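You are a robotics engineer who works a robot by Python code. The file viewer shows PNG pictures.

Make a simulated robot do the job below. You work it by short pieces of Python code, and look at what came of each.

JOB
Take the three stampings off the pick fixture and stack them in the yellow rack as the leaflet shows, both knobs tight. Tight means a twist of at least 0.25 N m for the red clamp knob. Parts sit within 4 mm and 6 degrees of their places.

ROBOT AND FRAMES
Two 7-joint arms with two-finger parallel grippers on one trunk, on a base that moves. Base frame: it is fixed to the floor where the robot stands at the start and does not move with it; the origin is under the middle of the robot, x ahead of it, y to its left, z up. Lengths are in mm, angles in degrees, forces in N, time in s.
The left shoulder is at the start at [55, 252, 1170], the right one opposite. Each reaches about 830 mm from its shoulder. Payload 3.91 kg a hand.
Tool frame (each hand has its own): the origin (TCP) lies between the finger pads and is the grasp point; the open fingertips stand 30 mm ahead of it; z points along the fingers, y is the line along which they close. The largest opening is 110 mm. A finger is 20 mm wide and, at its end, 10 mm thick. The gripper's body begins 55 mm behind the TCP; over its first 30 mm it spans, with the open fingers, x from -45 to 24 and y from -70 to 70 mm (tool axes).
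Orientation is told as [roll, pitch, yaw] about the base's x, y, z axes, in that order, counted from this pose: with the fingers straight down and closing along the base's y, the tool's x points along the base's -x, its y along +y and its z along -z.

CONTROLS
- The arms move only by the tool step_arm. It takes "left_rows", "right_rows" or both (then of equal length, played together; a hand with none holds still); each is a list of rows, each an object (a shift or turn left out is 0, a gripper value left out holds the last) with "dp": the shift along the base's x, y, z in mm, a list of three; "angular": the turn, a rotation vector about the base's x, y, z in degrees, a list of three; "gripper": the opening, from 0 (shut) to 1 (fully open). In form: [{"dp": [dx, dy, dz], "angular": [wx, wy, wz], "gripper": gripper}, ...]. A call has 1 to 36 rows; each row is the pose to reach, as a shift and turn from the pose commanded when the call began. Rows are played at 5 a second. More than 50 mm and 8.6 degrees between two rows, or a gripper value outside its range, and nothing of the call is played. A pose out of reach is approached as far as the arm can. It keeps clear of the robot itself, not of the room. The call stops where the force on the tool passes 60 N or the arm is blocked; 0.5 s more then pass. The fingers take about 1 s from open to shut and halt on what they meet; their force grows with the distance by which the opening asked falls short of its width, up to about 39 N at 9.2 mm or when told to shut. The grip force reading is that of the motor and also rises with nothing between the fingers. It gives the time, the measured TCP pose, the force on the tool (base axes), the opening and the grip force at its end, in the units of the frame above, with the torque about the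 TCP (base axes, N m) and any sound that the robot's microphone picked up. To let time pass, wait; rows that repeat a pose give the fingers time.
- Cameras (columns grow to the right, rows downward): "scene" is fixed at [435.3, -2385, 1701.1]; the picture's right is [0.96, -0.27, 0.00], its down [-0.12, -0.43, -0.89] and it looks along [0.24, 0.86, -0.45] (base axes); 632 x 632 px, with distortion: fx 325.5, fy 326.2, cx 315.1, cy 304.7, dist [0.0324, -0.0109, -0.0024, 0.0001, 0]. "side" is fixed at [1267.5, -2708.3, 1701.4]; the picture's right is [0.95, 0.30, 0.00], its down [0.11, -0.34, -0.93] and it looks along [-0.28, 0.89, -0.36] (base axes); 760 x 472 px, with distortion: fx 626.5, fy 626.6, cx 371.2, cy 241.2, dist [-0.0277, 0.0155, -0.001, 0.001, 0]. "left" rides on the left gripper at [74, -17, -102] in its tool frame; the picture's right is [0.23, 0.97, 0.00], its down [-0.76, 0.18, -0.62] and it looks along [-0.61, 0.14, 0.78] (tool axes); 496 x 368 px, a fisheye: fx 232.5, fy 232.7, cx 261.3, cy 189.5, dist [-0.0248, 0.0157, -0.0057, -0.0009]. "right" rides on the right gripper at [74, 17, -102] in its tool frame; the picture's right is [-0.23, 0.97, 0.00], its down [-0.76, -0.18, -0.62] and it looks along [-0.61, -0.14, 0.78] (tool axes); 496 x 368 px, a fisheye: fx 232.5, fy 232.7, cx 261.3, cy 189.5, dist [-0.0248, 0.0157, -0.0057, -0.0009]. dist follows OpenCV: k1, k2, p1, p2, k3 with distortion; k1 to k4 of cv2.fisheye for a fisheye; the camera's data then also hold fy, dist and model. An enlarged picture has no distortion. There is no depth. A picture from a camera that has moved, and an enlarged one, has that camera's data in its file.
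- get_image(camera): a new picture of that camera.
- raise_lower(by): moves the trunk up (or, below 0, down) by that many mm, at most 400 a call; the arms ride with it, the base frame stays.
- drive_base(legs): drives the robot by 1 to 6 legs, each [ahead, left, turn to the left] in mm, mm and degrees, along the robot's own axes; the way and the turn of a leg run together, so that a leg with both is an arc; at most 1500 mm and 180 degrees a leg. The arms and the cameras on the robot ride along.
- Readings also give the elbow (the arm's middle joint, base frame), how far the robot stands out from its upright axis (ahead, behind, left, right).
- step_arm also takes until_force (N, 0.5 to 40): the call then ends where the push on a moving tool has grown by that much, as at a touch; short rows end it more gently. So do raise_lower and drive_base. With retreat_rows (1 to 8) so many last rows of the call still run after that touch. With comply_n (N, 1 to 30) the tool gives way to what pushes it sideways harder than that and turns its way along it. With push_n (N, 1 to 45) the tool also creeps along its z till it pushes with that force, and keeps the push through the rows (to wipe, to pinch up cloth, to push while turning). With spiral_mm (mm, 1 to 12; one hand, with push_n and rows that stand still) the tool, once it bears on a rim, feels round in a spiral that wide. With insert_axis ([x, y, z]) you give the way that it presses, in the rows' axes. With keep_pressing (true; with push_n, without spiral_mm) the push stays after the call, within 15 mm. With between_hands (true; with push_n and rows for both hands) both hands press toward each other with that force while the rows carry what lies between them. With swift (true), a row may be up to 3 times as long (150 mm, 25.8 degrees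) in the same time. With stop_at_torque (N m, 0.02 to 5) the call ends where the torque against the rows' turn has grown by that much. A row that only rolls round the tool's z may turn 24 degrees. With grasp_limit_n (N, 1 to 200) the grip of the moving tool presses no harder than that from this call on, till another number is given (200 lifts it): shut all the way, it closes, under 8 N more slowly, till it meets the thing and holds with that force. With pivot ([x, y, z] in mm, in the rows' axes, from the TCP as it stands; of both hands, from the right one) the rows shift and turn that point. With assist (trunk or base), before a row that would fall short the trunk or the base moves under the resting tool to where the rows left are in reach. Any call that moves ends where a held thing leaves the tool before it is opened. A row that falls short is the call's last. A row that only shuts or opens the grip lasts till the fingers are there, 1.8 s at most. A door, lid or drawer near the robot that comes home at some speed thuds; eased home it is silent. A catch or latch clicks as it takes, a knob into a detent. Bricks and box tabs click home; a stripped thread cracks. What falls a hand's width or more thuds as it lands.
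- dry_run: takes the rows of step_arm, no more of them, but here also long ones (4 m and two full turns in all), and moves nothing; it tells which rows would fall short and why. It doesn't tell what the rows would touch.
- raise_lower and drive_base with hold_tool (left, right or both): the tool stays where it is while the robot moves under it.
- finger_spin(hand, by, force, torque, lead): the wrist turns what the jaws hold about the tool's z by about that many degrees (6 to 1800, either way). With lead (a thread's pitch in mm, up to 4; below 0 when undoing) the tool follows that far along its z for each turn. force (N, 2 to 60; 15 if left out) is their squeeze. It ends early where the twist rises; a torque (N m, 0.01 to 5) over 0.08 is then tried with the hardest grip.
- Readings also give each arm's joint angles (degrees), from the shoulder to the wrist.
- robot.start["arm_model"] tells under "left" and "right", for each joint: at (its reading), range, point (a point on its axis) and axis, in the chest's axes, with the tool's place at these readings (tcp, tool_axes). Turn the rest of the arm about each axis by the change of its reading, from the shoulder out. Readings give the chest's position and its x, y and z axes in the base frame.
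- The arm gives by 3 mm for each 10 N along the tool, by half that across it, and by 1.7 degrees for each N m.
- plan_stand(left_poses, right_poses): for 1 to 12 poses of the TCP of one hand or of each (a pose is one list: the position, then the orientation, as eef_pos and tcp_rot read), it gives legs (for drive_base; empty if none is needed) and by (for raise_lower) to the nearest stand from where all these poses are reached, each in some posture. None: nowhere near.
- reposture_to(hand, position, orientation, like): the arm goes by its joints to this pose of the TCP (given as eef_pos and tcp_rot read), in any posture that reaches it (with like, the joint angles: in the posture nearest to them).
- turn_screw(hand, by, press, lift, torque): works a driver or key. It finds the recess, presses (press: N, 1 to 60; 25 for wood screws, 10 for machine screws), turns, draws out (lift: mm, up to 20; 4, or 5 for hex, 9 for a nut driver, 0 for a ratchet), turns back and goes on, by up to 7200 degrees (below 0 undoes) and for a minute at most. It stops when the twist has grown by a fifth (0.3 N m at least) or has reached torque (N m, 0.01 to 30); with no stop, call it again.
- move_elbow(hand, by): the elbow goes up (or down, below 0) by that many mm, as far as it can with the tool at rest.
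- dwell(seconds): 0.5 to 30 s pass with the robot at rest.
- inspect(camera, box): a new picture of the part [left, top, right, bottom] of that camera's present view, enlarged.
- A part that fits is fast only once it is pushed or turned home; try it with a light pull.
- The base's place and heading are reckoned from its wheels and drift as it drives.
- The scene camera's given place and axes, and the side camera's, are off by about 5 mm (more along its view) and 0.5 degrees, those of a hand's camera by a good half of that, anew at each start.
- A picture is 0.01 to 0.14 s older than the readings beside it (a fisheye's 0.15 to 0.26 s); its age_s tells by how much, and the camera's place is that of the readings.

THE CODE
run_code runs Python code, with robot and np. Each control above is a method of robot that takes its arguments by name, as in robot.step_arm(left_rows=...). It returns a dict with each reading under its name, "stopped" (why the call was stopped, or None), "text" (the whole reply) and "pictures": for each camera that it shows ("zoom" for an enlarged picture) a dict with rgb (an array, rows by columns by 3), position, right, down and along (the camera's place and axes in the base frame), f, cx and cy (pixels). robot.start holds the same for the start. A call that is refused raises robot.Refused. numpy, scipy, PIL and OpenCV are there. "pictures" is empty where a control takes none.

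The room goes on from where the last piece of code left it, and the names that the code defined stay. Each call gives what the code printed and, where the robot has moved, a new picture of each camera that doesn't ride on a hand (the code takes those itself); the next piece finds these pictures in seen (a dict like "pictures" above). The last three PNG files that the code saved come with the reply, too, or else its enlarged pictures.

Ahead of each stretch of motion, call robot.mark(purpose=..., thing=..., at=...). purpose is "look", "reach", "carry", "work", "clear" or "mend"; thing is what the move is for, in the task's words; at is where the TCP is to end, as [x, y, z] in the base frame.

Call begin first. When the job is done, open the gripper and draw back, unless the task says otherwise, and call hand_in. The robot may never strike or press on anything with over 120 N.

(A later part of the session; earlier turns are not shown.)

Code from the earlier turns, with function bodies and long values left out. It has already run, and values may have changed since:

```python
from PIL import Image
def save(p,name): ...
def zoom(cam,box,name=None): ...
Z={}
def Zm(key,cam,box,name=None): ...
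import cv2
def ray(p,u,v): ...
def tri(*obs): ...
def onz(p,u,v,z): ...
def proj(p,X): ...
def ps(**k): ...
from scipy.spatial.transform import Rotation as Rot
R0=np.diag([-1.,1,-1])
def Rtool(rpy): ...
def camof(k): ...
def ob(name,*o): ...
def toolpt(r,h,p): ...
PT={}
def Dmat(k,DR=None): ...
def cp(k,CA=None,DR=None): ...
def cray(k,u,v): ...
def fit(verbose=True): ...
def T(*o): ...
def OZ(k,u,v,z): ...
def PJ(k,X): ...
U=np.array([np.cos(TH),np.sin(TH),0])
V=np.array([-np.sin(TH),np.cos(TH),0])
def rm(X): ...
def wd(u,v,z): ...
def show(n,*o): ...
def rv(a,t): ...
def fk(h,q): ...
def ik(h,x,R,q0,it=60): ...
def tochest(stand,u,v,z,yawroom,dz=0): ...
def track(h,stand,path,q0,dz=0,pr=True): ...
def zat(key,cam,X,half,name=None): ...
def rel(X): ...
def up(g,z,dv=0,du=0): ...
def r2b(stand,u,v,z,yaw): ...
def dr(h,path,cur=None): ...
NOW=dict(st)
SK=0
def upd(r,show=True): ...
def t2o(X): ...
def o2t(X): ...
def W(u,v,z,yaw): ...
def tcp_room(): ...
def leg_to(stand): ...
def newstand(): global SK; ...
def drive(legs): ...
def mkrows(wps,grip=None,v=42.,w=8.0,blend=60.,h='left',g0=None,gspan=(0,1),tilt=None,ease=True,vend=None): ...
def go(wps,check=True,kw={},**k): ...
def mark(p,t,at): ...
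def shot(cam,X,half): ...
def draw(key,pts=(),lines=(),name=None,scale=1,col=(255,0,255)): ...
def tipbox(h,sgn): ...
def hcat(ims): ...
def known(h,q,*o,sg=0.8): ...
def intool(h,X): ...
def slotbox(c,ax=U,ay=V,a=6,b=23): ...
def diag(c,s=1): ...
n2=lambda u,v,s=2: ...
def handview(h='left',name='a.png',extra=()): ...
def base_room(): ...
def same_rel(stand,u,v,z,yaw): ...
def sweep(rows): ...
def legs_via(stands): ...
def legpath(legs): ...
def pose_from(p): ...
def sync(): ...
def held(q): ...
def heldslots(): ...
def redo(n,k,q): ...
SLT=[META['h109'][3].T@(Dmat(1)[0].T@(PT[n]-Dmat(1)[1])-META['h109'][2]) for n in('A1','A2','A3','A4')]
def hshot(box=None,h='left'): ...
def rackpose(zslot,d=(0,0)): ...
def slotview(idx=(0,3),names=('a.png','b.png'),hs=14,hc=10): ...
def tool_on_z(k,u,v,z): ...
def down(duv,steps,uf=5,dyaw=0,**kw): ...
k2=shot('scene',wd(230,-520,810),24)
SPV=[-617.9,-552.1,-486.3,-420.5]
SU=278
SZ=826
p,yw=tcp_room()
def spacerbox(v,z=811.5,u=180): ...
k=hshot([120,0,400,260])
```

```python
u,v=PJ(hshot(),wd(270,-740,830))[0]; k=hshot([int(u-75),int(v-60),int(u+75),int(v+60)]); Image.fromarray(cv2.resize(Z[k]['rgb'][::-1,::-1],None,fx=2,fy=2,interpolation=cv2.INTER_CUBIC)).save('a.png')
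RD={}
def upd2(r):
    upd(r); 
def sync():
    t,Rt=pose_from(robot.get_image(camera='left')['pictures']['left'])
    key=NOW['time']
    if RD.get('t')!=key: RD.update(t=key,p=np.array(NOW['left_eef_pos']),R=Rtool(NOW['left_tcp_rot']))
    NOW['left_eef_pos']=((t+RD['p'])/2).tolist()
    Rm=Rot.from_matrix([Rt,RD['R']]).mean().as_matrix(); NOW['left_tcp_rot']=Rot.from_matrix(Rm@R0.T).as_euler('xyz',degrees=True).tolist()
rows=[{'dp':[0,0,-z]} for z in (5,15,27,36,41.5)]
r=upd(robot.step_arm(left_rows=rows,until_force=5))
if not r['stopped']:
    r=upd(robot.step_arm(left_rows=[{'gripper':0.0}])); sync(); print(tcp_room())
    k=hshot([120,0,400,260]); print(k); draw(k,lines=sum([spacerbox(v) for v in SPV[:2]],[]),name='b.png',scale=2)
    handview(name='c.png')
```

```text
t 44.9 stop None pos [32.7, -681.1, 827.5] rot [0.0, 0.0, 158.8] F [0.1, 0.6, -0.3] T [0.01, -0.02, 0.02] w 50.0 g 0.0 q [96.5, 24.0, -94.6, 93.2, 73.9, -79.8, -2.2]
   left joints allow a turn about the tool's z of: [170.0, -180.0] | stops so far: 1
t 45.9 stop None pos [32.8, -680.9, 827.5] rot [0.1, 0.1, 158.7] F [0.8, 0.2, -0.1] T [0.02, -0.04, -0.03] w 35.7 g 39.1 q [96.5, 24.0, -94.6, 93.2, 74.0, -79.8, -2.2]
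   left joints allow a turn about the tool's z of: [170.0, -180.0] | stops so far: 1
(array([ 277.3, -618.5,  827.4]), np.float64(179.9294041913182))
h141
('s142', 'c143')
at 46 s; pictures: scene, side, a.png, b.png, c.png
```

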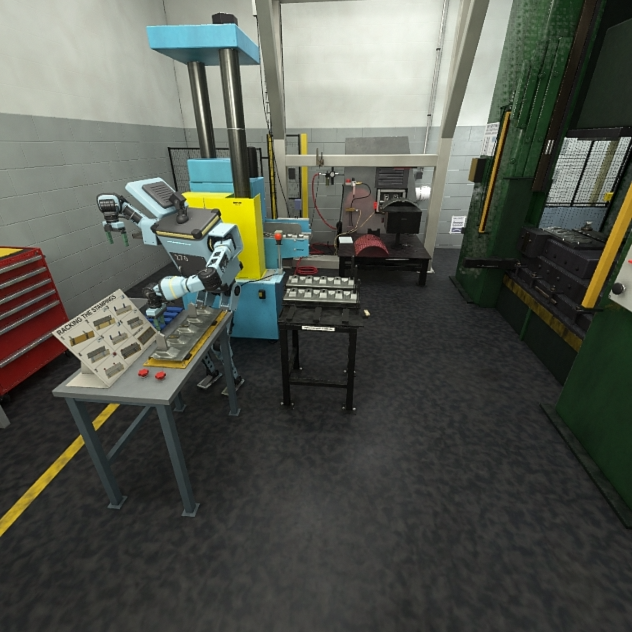

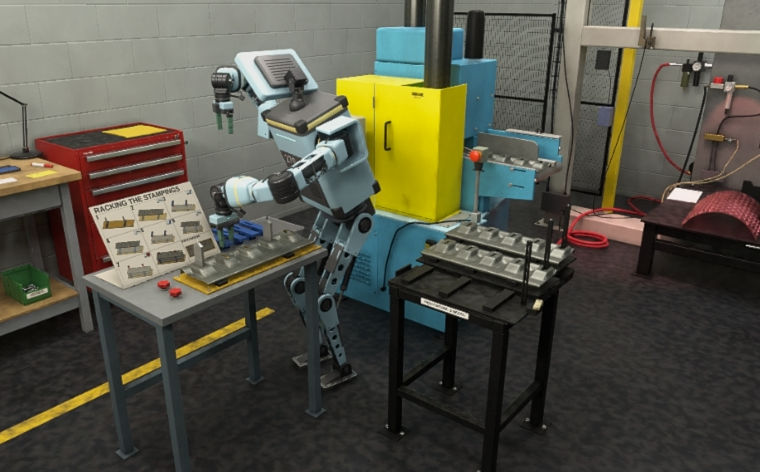

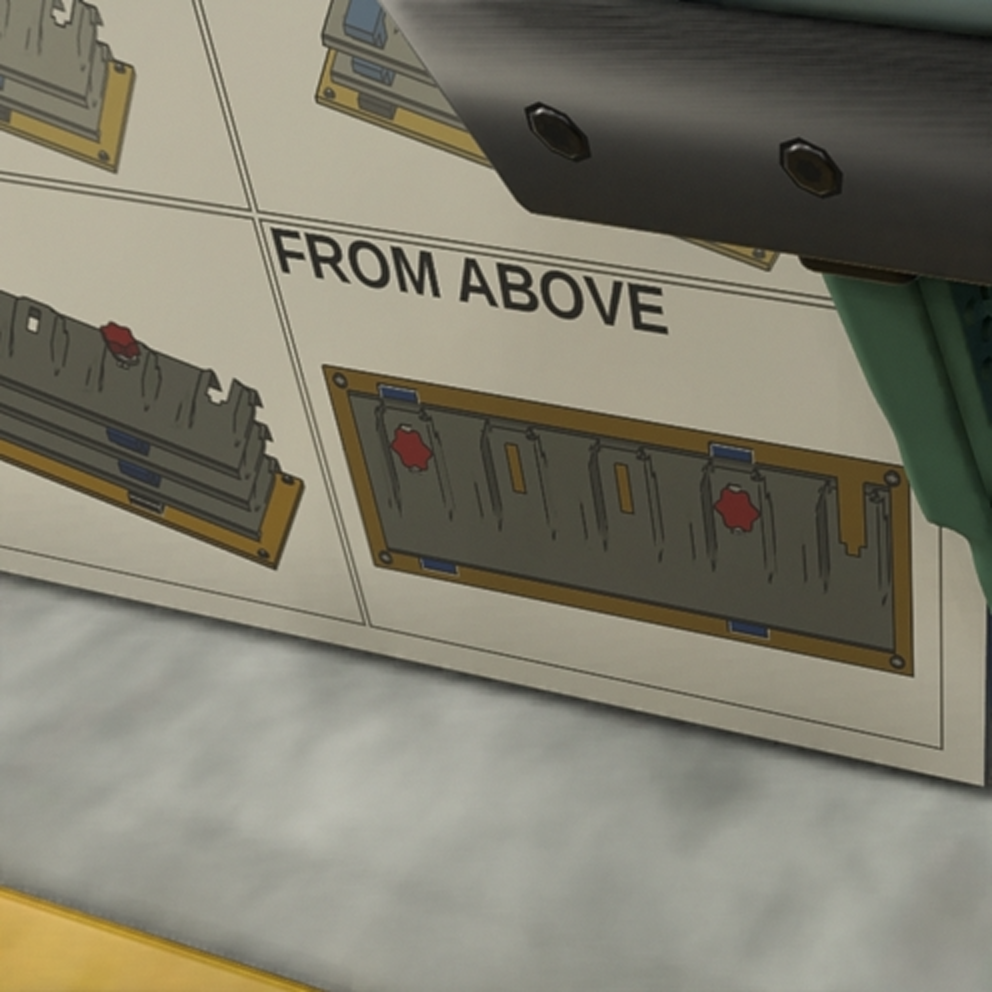

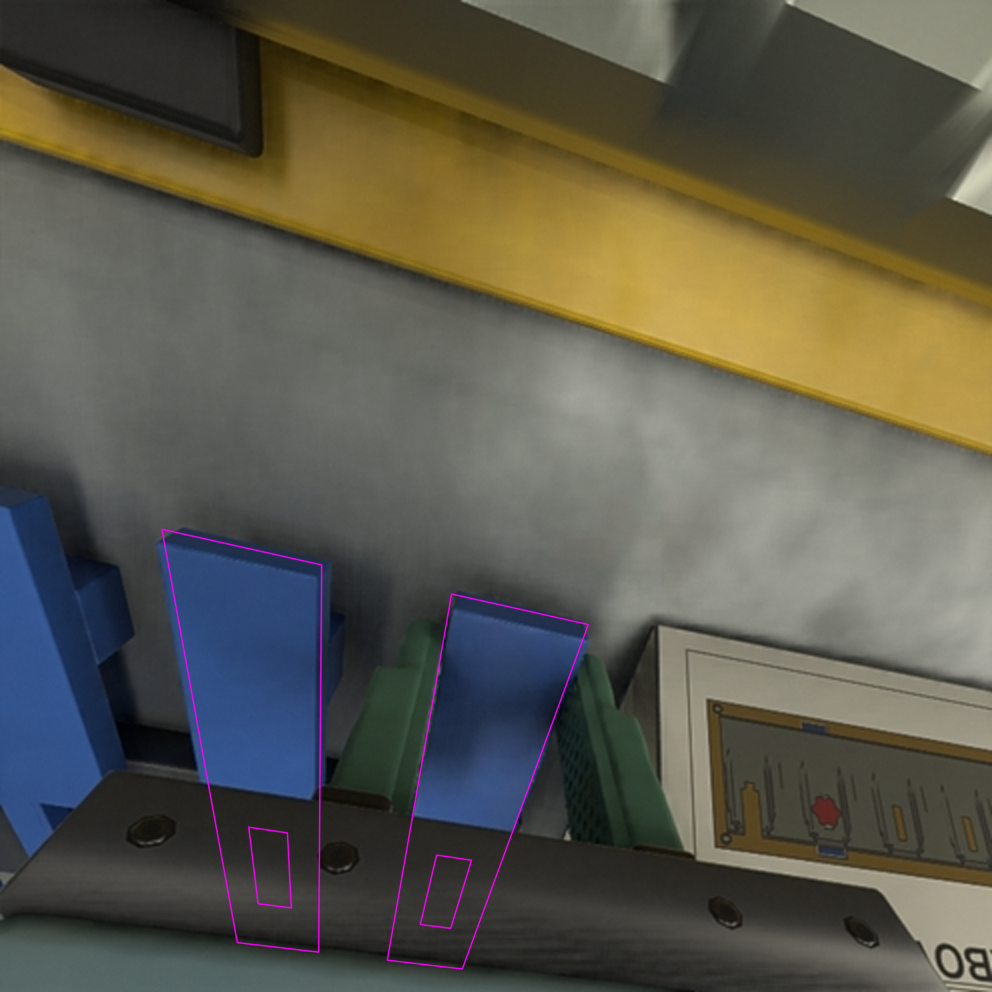

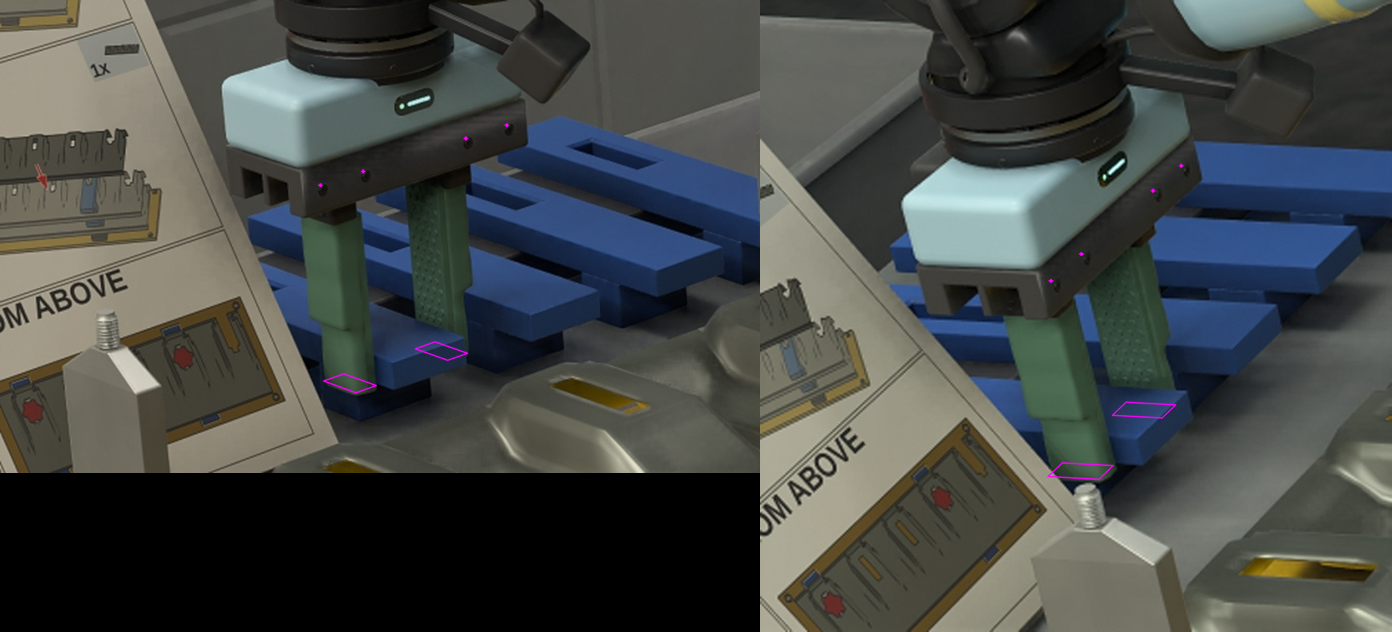

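```python
SPS=np.array([-98.5,0,14.5])
def heldspacer():
    f=lambda a,b: held(SPS+[a,b,0])
    return [[f(a,b) for a,b in((-56.5,-17.5),(122.5,-17.5),(122.5,17.5),(-56.5,17.5))],[f(a,b) for a,b in((-23.5,-6.5),(23.5,-6.5),(23.5,6.5),(-23.5,6.5))]]
def spview(stud,name='a.png'):
    X=held(SPS); ks=(shot('side',X,14),shot('scene',X,10)); print(ks)
    Image.fromarray(hcat([draw(k,pts=[PT[stud]]+sum(heldspacer(),[])) for k in ks])).save(name); return ks
S1=rm(PT['stud1']); S2=rm(PT['stud2']); print(S1,S2)
p,yw=tcp_room()
mark('carry','first spacer',W(S1[0]+98.5,S1[1],857,-180))
r=go([W(p[0],p[1],868,-180),W(420,-628,955,-180),W(S1[0]+98.5,-760,980,-180),W(S1[0]+98.5,S1[1],978,-180),W(S1[0]+98.5,S1[1],958,-180)],blend=[20,60,50,10],v=40)
sync(); print(tcp_room(),rm(held(SPS))); spview('stud1')
```

```text
[ 427.9 -854.8  925.9] [ 428.4 -533.4  926. ]
15 rows
t 47.7 stop stopped in row 7 (left hand): the held thing left the tool; the commanded pose is now the measured one pos [134.4, -731.3, 933.5] rot [0.0, 0.0, 159.3] F [-1.2, 0.2, -0.9] T [0.02, -0.03, 0.0] w 0.2 g 28.5 q [105.2, 45.3, -88.5, 111.6, 83.4, -88.0, -6.6]
   left joints allow a turn about the tool's z of: [160.0, -180.0] | stops so far: 1 | stopped in row 7 (left hand): the held thing left the tool; the commanded pose is now the measured one
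(array([ 390.6, -629.1,  933.1]), np.float64(-179.48764144282023)) [ 292.1 -629.9  918.7]
('s144', 'c145')
at 48 s; pictures: scene, side, a.png
```

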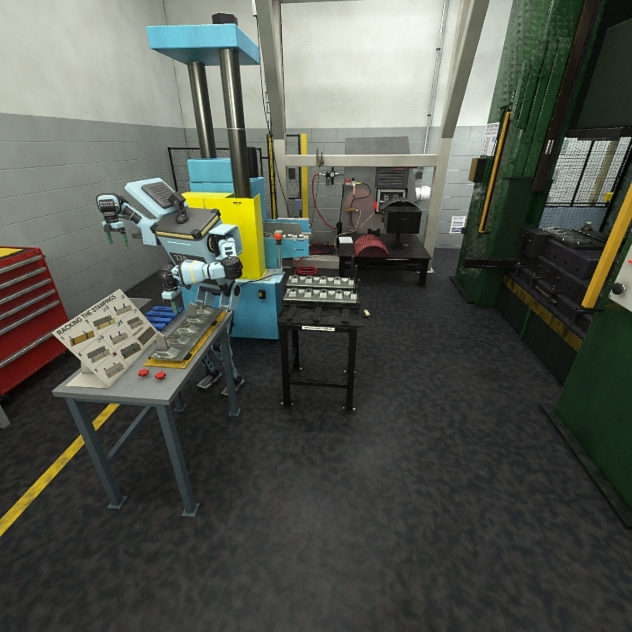

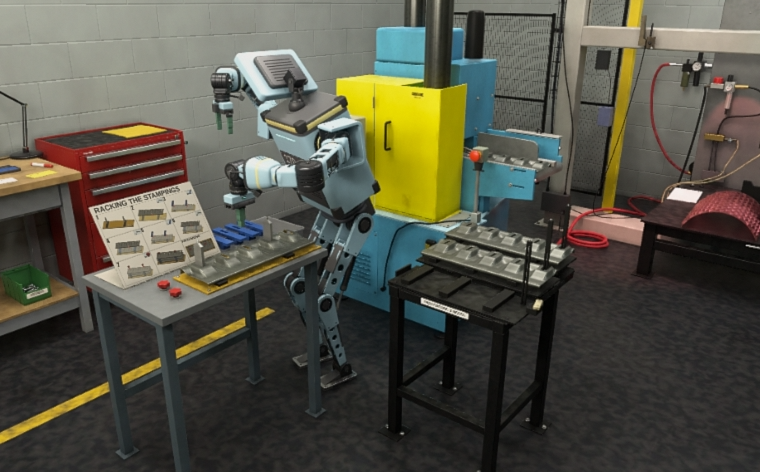

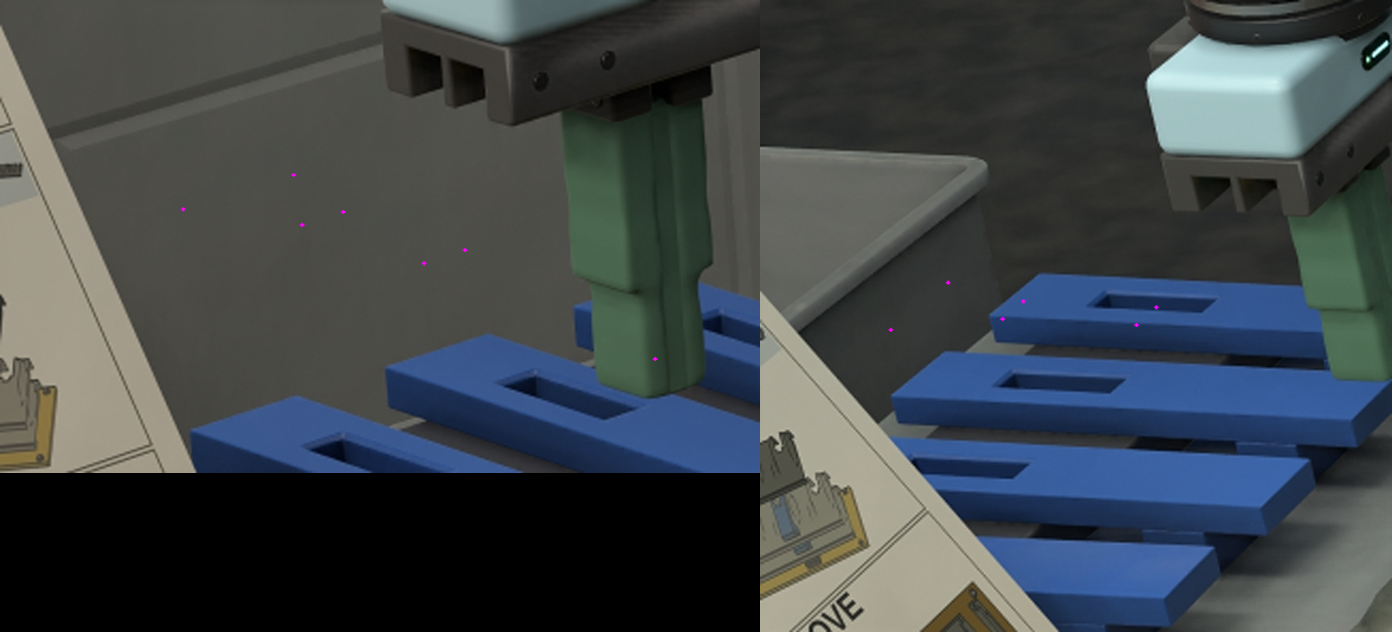

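```python
print(r['text'])
k=hshot([120,0,400,260]); print(k); draw(k,lines=sum([spacerbox(v) for v in SPV[:3]],[]),name='a.png',scale=2)
k=shot('side',wd(230,-560,810),30); k2=shot('scene',wd(230,-560,810),20); L2=sum([spacerbox(v) for v in SPV],[]); Image.fromarray(hcat([draw(k,lines=L2),draw(k2,lines=L2)])).save('b.png'); print(k,k2)
save(Z[k],'c.png')
```

```text
time: 47.7
left_eef_pos: [134.4, -731.3, 933.5]
left_tcp_rot: [0.0, 0.0, 159.3]
left_wrist_force: [-1.2, 0.2, -0.9]
left_torque: [0.02, -0.03, 0.0]
left_width: 0.2
left_grip_force: 28.5
left_joint angles: [105.2, 45.3, -88.5, 111.6, 83.4, -88.0, -6.6]
left_elbow: [442.1, -778.3, 1138.5]
right_eef_pos: [-172.3, -276.3, 1189.3]
right_tcp_rot: [0.1, 0.0, -128.0]
right_wrist_force: [-1.7, 0.5, -0.2]
right_torque: [0.03, -0.03, -0.01]
right_width: 109.9
right_grip_force: 0.1
right_joint angles: [28.5, 119.2, 26.9, 131.2, -47.2, 92.3, -132.0]
right_elbow: [-202.0, 29.4, 1349.9]
left joints allow a turn about the tool's z of: [160.0, -180.0]
trunk travel left (down, up): [-432.0, 82.0]
robot x, y, heading: [258.5, -246.7, -127.7]
stands out: [519.0, 280.0, 530.0, 618.0]
chest position: [236.9, -277.6, 1179.3]
chest axes: [[-0.563, -0.7263, -0.3943], [0.79, -0.6132, 0.0015], [-0.2428, -0.3106, 0.919]]
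stops so far: 1
stopped in row 7 (left hand): the held thing left the tool; the commanded pose is now the measured one
h146
s147 c148
at 48 s; pictures: a.png, b.png, c.png
```

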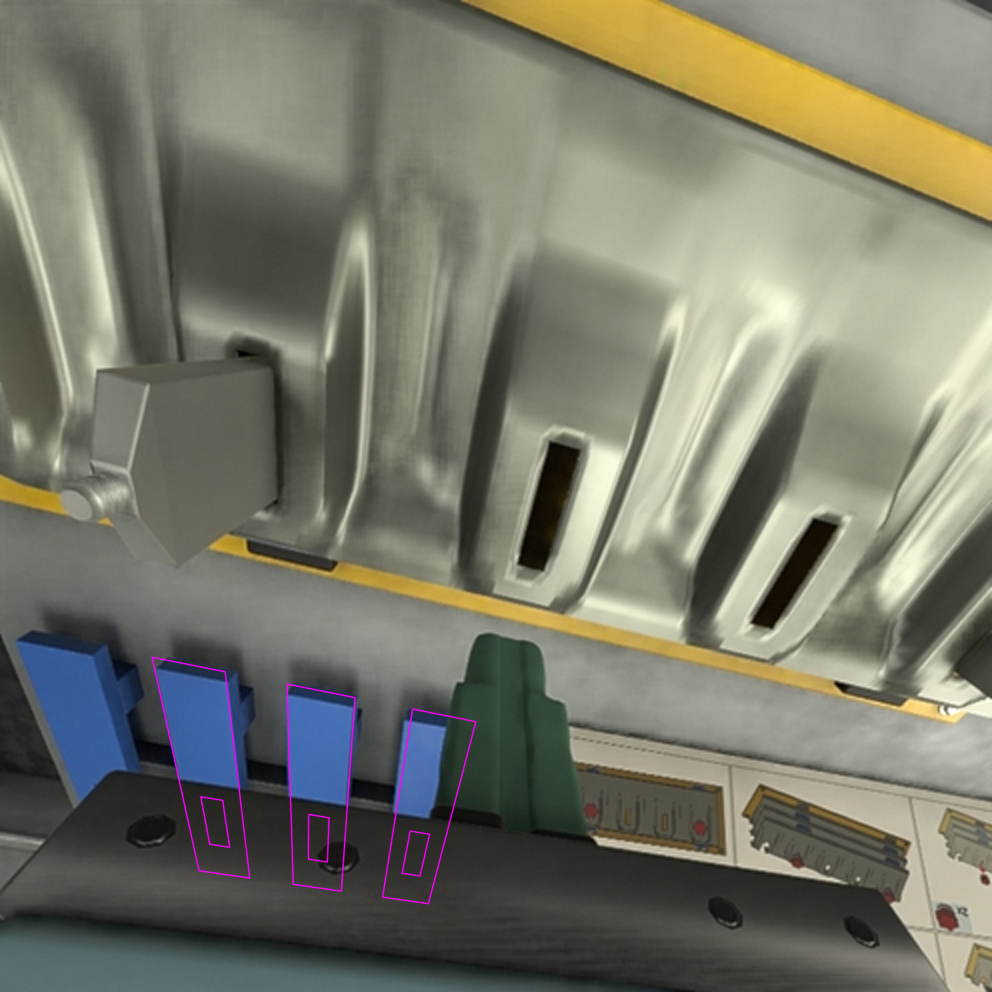

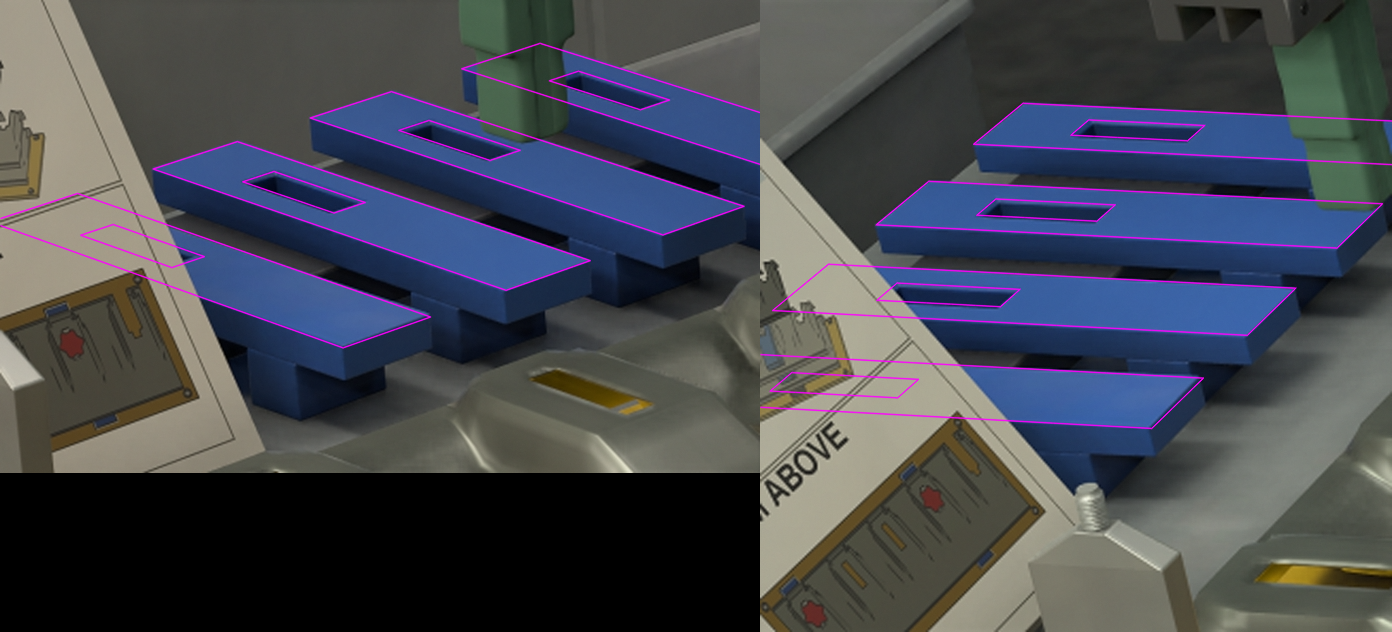

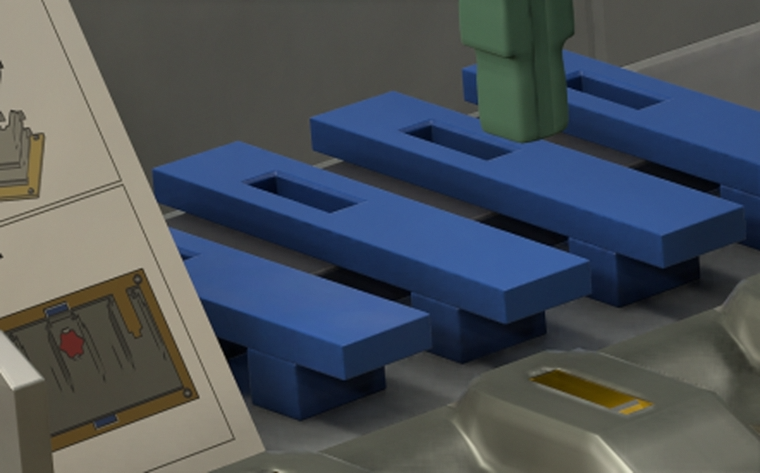

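```python
print('stand front',[rm(OZ('h136',*n2(*a),799.5)) for a in[(245,703),(190,694),(55,667),(415,735)]])
print('stand foot',[rm(OZ('h136',*n2(*a),782)) for a in[(245,679),(190,668),(40,637)]])
print('spacer ends',[rm(OZ('h136',*n2(*a),811.5)) for a in[(459,555),(564,580),(238,501),(359,530)]])
def edge(k,a):
    o,d=ray(cp(k),*n2(*a)); o=rm(o); d=np.array([d@U,d@V,d[2]]); t=((298-0.592*(o[2]-782))-o[0])/(d[0]+0.592*d[2]); return o+t*d
print('leaflet edge',[edge('h141',a) for a in[(657,627),(660,700),(663,740)]],[edge('h136',a) for a in[(632,581),(630,660)]])
print('sp1 now',[rm(OZ('s147',*a,811.5)) for a in[(343,346),(429,313),(180,232),(200,255)]],[rm(OZ('c148',*a,811.5)) for a in[(390,428),(440,378),(215,369),(262,420)]])
print('sp2 now',[rm(OZ('s147',*a,811.5)) for a in[(505,291),(590,261),(238,141)]],[rm(OZ('c148',*a,811.5)) for a in[(487,336),(536,289)]])
print('sp1 hand',[rm(OZ('h146',*n2(*a),811.5)) for a in[(403,720),(393,815),(289,695),(293,800)]])
```

```text
stand front [array([ 214.6, -524.8,  799.5]), array([ 214.1, -503.4,  799.5]), array([ 215.3, -453.9,  799.5]), array([ 213.9, -595.1,  799.5])]
stand foot [array([ 213.8, -518. ,  782. ]), array([ 214.2, -495.4,  782. ]), array([ 215.6, -437.2,  782. ])]
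spacer ends [array([ 298.1, -600.3,  811.5]), array([ 298. , -634.8,  811.5]), array([ 298.7, -534.2,  811.5]), array([ 298.5, -569.3,  811.5])]
leaflet edge [array([ 295.7, -663.8,  785.9]), array([ 283. , -664.9,  807.4]), array([ 276.6, -665.9,  818.1])] [array([ 295.1, -664.7,  786.9]), array([ 277.7, -664.8,  816.3])]
sp1 now [array([ 301.4, -634.5,  811.5]), array([ 299.6, -598.6,  811.5]), array([ 179.2, -602.1,  811.5]), array([ 201.4, -611.5,  811.5])] [array([ 301.9, -635.2,  811.5]), array([ 301.4, -600.4,  811.5]), array([ 219.4, -602.4,  811.5]), array([ 255. , -634.5,  811.5])]
sp2 now [array([ 303. , -570.4,  811.5]), array([ 303. , -535. ,  811.5]), array([ 123.4, -534.2,  811.5])] [array([ 302.8, -570.1,  811.5]), array([ 303. , -535.2,  811.5])]
sp1 hand [array([ 293.6, -596.5,  811.5]), array([ 215.9, -599. ,  811.5]), array([ 295.4, -535.6,  811.5]), array([ 214.3, -536.3,  811.5])]
at 48 s; pictures: none, as the robot has not moved
```

```python
LEAN=25; sl,cl=np.sin(np.radians(LEAN)),np.cos(np.radians(LEAN))
Rz=Rtool([0,-LEAN,-180]); print(np.round(Rz,2))
def spgrip(v,back=0,uc=243): return (uc+(17+back)*sl,v,805.5+1.2+(17+back)*cl,-180)
mark('mend','first spacer',W(*spgrip(-617.3)))
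r=go([W(*spgrip(-617.3,85)),W(*spgrip(-617.3,42))],grip=50/110,gspan=(0,0.6),tilt=(0,-LEAN),v=30,blend=20)
sync(); print(tcp_room(),spgrip(-617.3,42))
k=hshot([120,0,400,260]); print(k); draw(k,lines=sum([spacerbox(v) for v in SPV[:3]],[]),name='a.png',scale=2)
handview(name='b.png')
```

```text
[[ 0.9  0.  -0.4]
 [ 0.  -1.  -0. ]
 [-0.4  0.  -0.9]]
8 rows
t 49.7 stop None pos [25.7, -676.9, 858.9] rot [-0.1, -25.4, 158.8] F [0.0, 0.5, -0.5] T [-0.01, -0.01, -0.02] w 50.1 g 0.0 q [91.6, 36.5, -86.9, 104.2, 73.7, -59.7, -6.2]
   left joints allow a turn about the tool's z of: [170.0, -230.0] | stops so far: 1
(array([ 268.5, -618.1,  859.1]), np.float64(-179.9713549686128)) (np.float64(267.9344774427013), -617.3, np.float64(860.1721594351624), -180)
h149
('s150', 'c151')
at 50 s; pictures: scene, side, a.png, b.png
```

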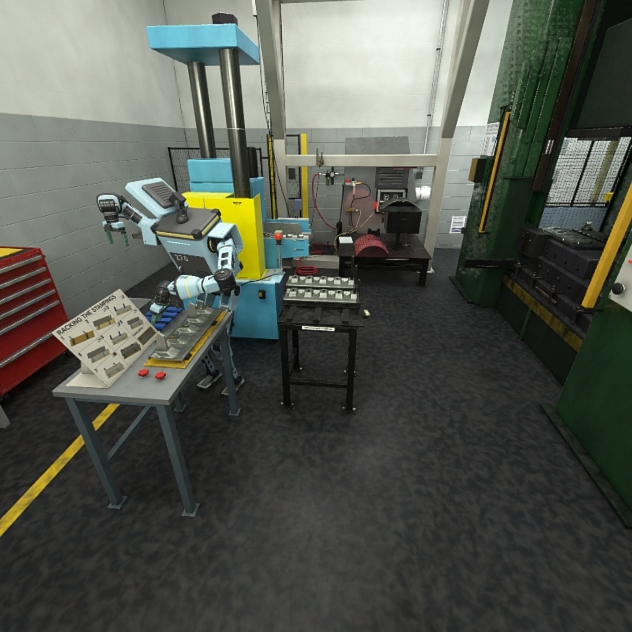

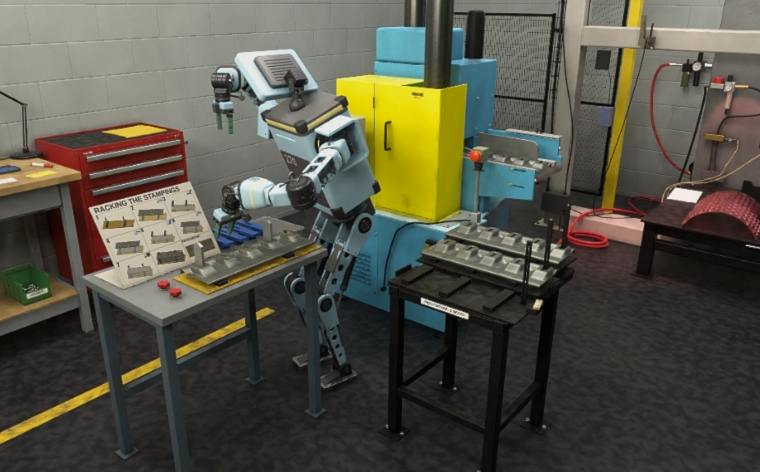

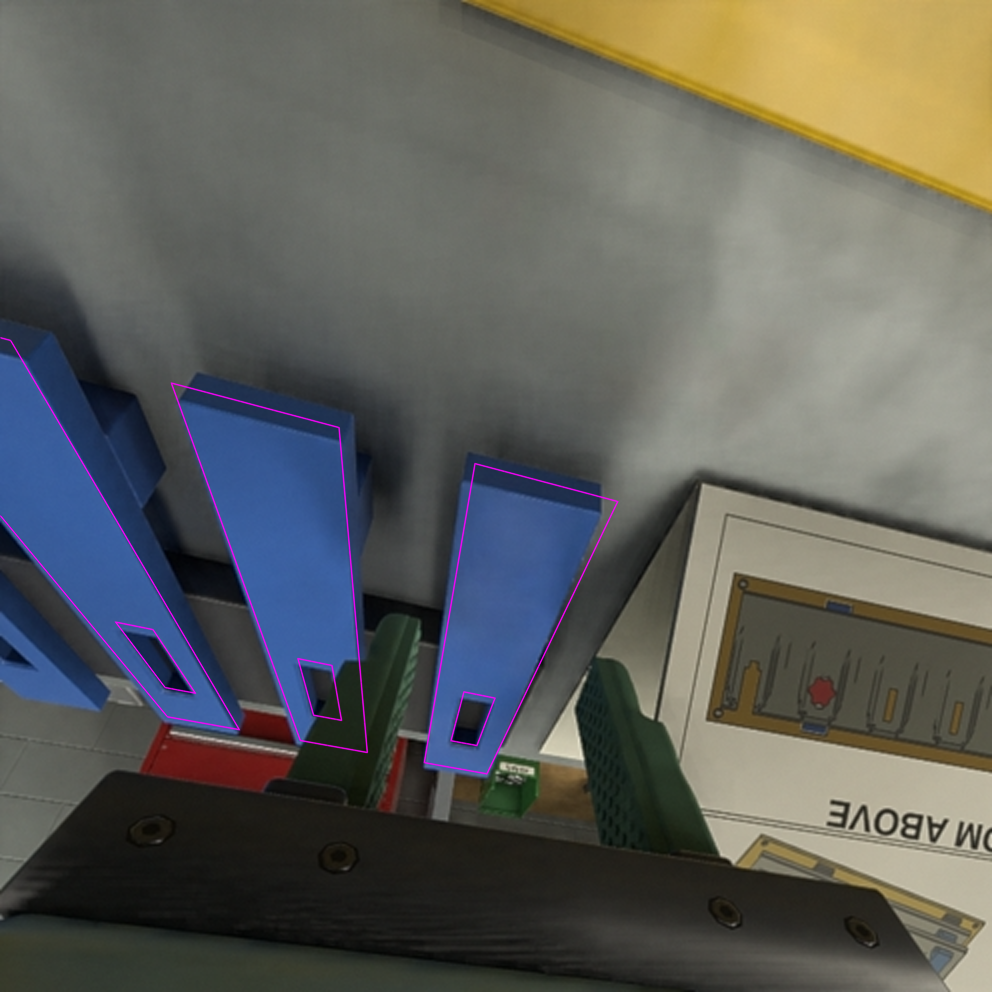

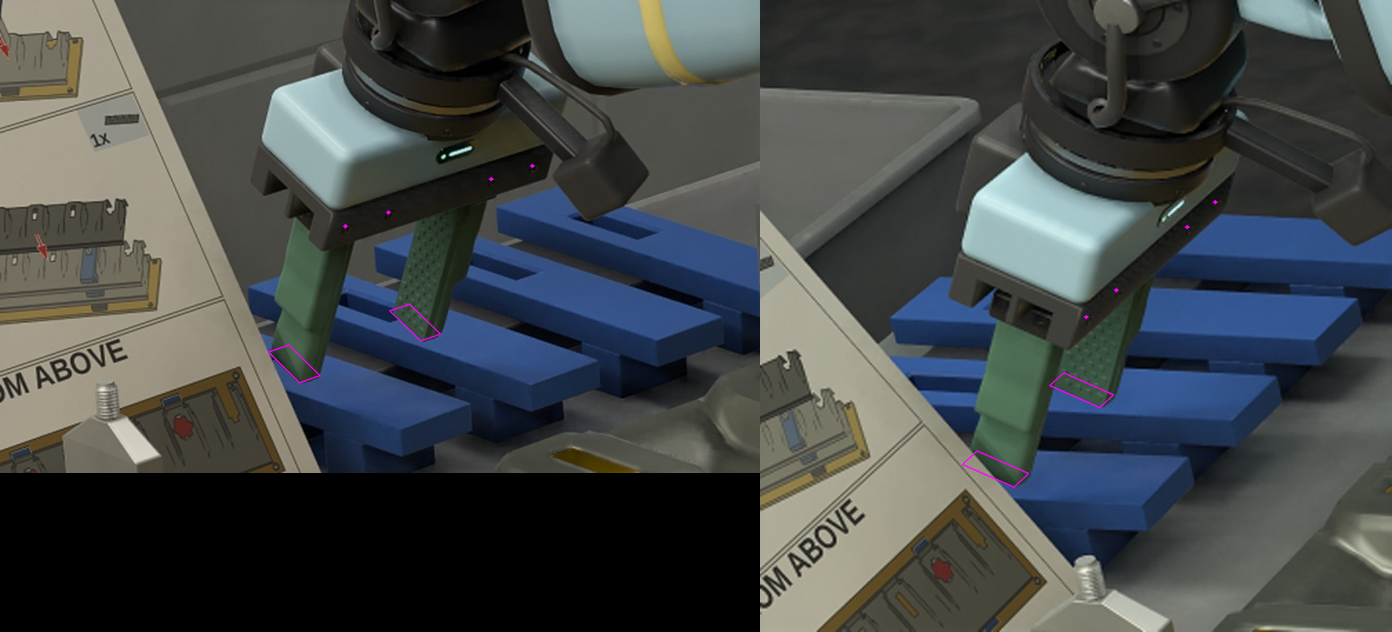

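```python
g=spgrip(-616.7); g=(g[0],g[1],g[2]-0.7,g[3])
r=go([W(*g)],tilt=(0,-LEAN),v=14,kw=dict(until_force=5))
if not r['stopped']:
    r=upd(robot.step_arm(left_rows=[{'gripper':0.0}])); sync(); print(tcp_room()); GP=(np.array(NOW['left_eef_pos']),Rtool(NOW['left_tcp_rot']))
    ka=hshot([120,0,400,260]); draw(ka,name='a.png',scale=2)
    mark('carry','first spacer',W(S1[0]+70,S1[1],852,-180))
    r=upd(robot.step_arm(left_rows=[{'dp':[0,0,z]} for z in(1.5,4,8,12,15)])); sync()
    kb=hshot([120,0,400,260]); draw(kb,name='b.png',scale=2); print(ka,kb)
    handview(name='c.png')
```

```text
6 rows
t 51.9 stop None pos [10.0, -668.8, 823.4] rot [0.4, -24.8, 158.5] F [-0.3, -0.2, 0.6] T [0.02, -0.01, 0.02] w 50.1 g 0.1 q [88.5, 32.5, -88.4, 99.6, 69.7, -57.5, -5.9]
   left joints allow a turn about the tool's z of: [170.0, -230.0] | stops so far: 1
t 52.9 stop None pos [10.0, -668.8, 823.5] rot [0.3, -24.8, 158.5] F [0.5, 0.0, 2.0] T [0.03, -0.07, 0.01] w 35.4 g 38.6 q [88.5, 32.5, -88.4, 99.6, 69.7, -57.5, -5.9]
   left joints allow a turn about the tool's z of: [170.0, -230.0] | stops so far: 1
(array([ 251. , -614.9,  823.1]), np.float64(179.7846132673816))
t 54.3 stop None pos [9.9, -668.5, 838.8] rot [0.3, -24.8, 158.5] F [0.6, 0.6, -1.2] T [0.0, 0.0, 0.0] w 35.4 g 38.2 q [89.6, 33.0, -87.5, 101.0, 70.6, -59.0, -5.4]
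   left joints allow a turn about the tool's z of: [170.0, -220.0] | stops so far: 1
h152 h153
('s154', 'c155')
at 54 s; pictures: scene, side, a.png, b.png, c.png
```

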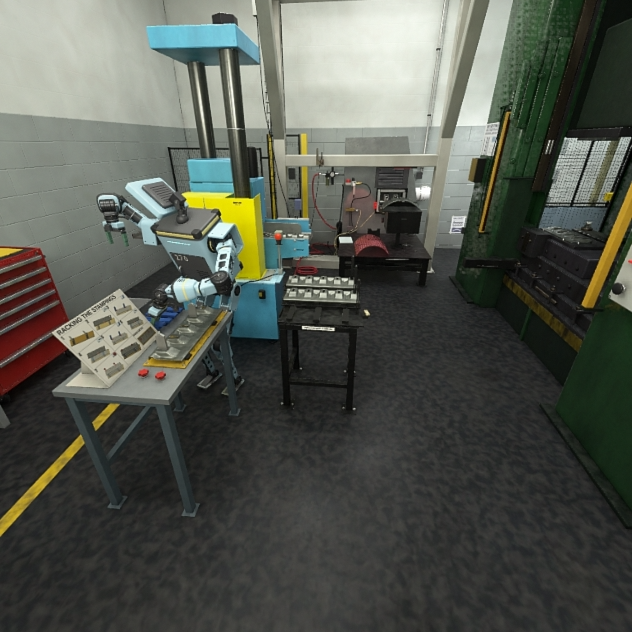

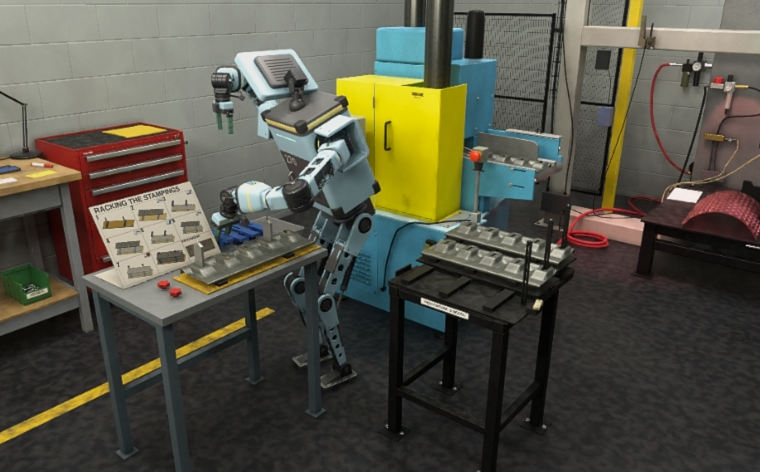

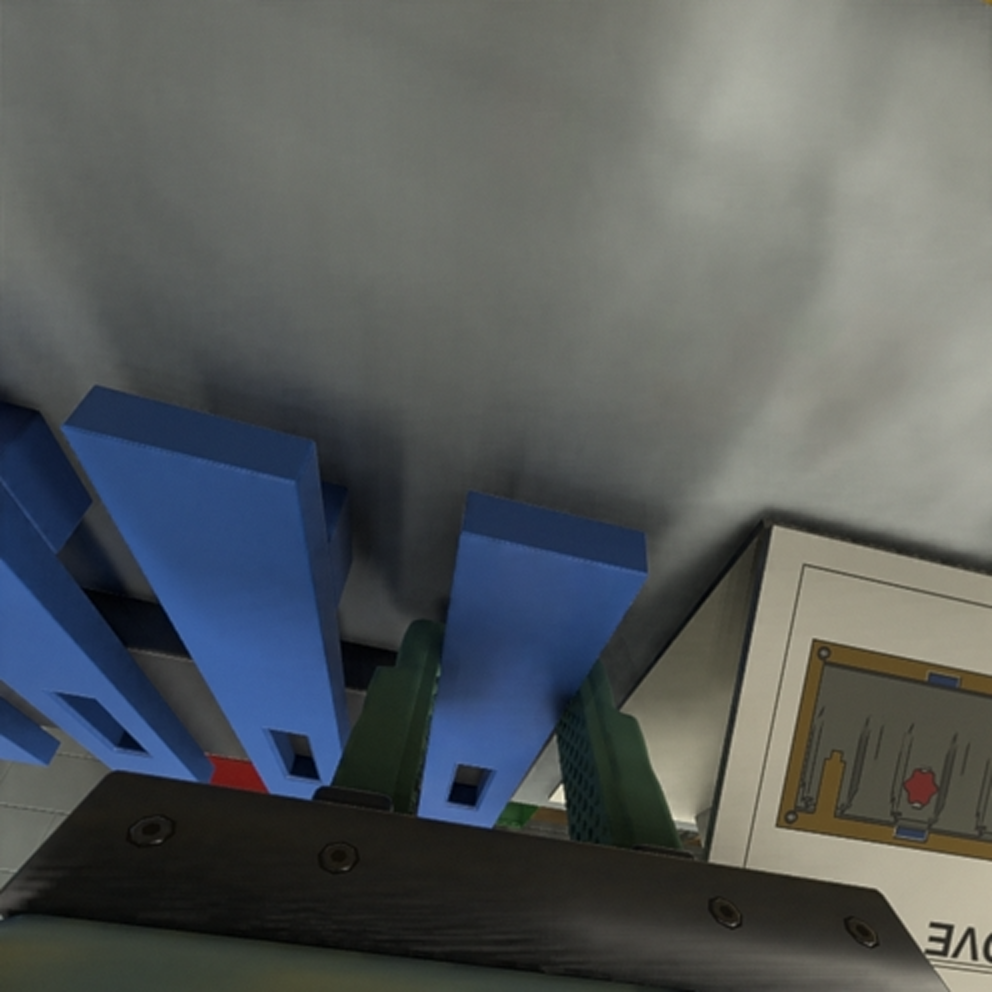

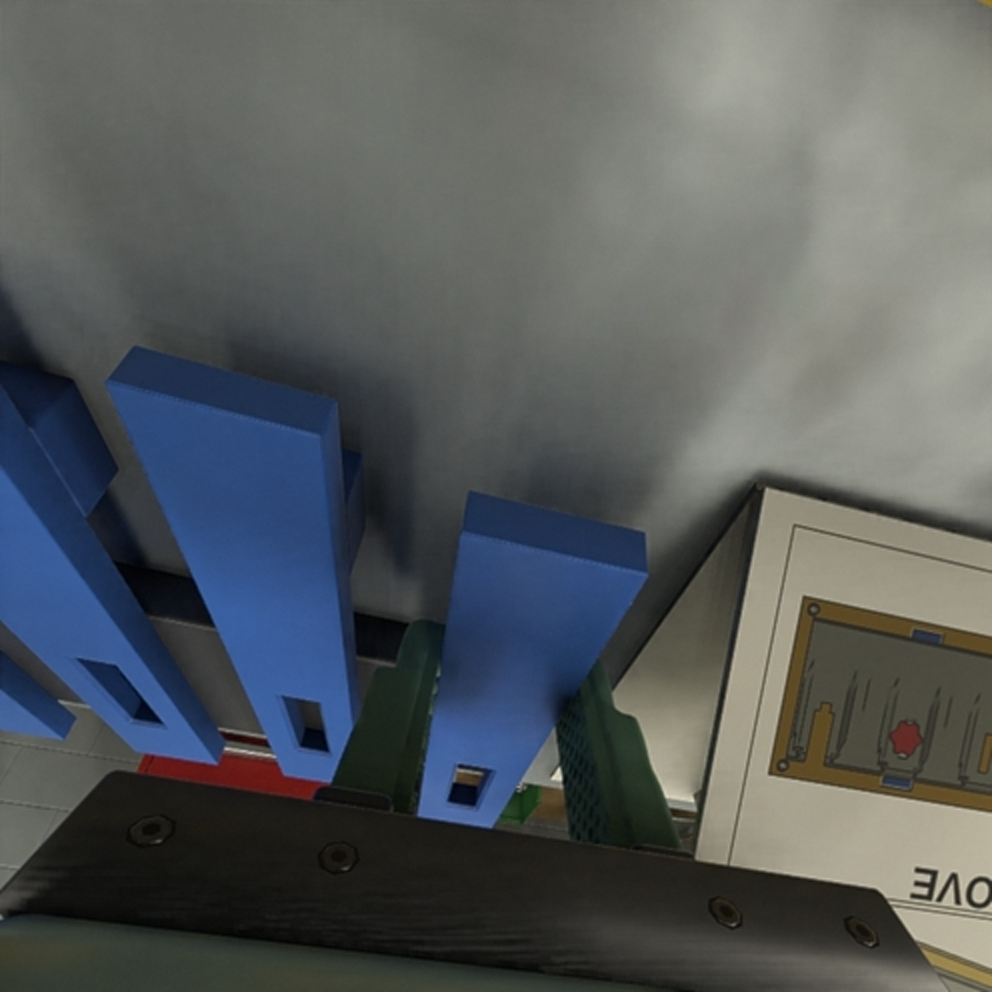

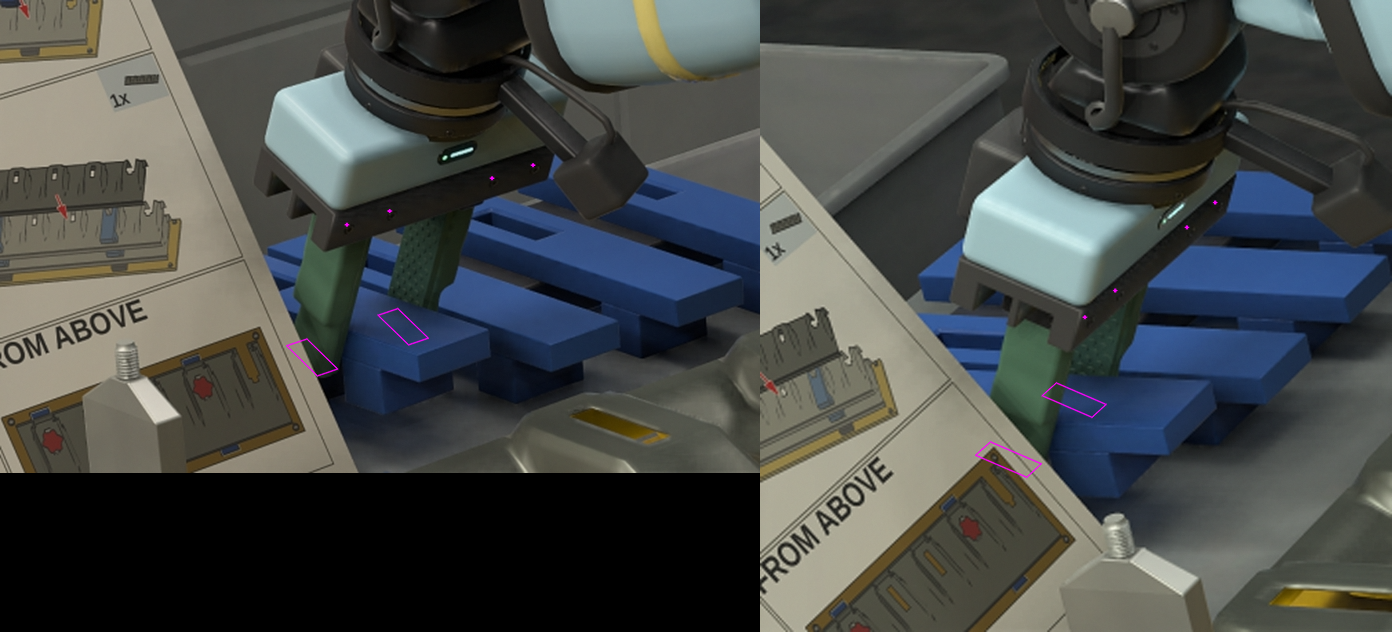

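```python
def setspacer(du,dz,pitch):
    global SPR,SPO,SPP
    SPR=Rtool([0,pitch,180]).T; SPO=np.array([du,0,dz]); SPP=pitch
def hs(a=0,b=0,c=0): return held(SPR@(SPO+[a,b,c]))
def heldspacer():
    return [[hs(a,b) for a,b in((-56.5,-17.5),(122.5,-17.5),(122.5,17.5),(-56.5,17.5))],[hs(a,b) for a,b in((-23.5,-6.5),(23.5,-6.5),(23.5,6.5),(-23.5,6.5))]]
def spview(stud,name='a.png'):
    X=hs(10); ks=(shot('side',X,14),shot('scene',X,10)); print(ks)
    Image.fromarray(hcat([draw(k,pts=[PT[stud]]+sum(heldspacer(),[])) for k in ks])).save(name); return ks
setspacer(-72.7,-10.8,-24.8)
p,yw=tcp_room(); uu=S1[0]+72.7
r=go([W(p[0]+5,p[1],872,-180),W(400,-625,950,-180),W(uu,-760,975,-180),W(uu,S1[1],973,-180),W(uu,S1[1],954,-180)],blend=[15,60,50,10],v=36,tilt=(0,SPP))
sync(); print(tcp_room(),rm(hs())); spview('stud1')
u,v=PJ(hshot(),hs())[0]; k=hshot([int(u-30),int(v-30),int(u+30),int(v+30)]); draw(k,pts=[PT['stud1']]+heldspacer()[1],name='b.png',scale=1.5); print(k)
```

```text
16 rows
t 57.9 stop None pos [156.1, -981.5, 954.5] rot [0.1, -24.9, 159.1] F [0.8, -0.7, -1.1] T [-0.01, -0.04, 0.01] w 35.4 g 38.8 q [102.4, 43.7, -76.0, 53.8, 102.4, -79.8, -66.0]
   left joints allow a turn about the tool's z of: [100.0, -240.0] | stops so far: 1
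(array([ 500.4, -854.4,  954.6]), np.float64(-179.66754680357946)) [ 427.6 -854.8  943.8]
('s156', 'c157')
h159
at 58 s; pictures: scene, side, a.png, b.png
```

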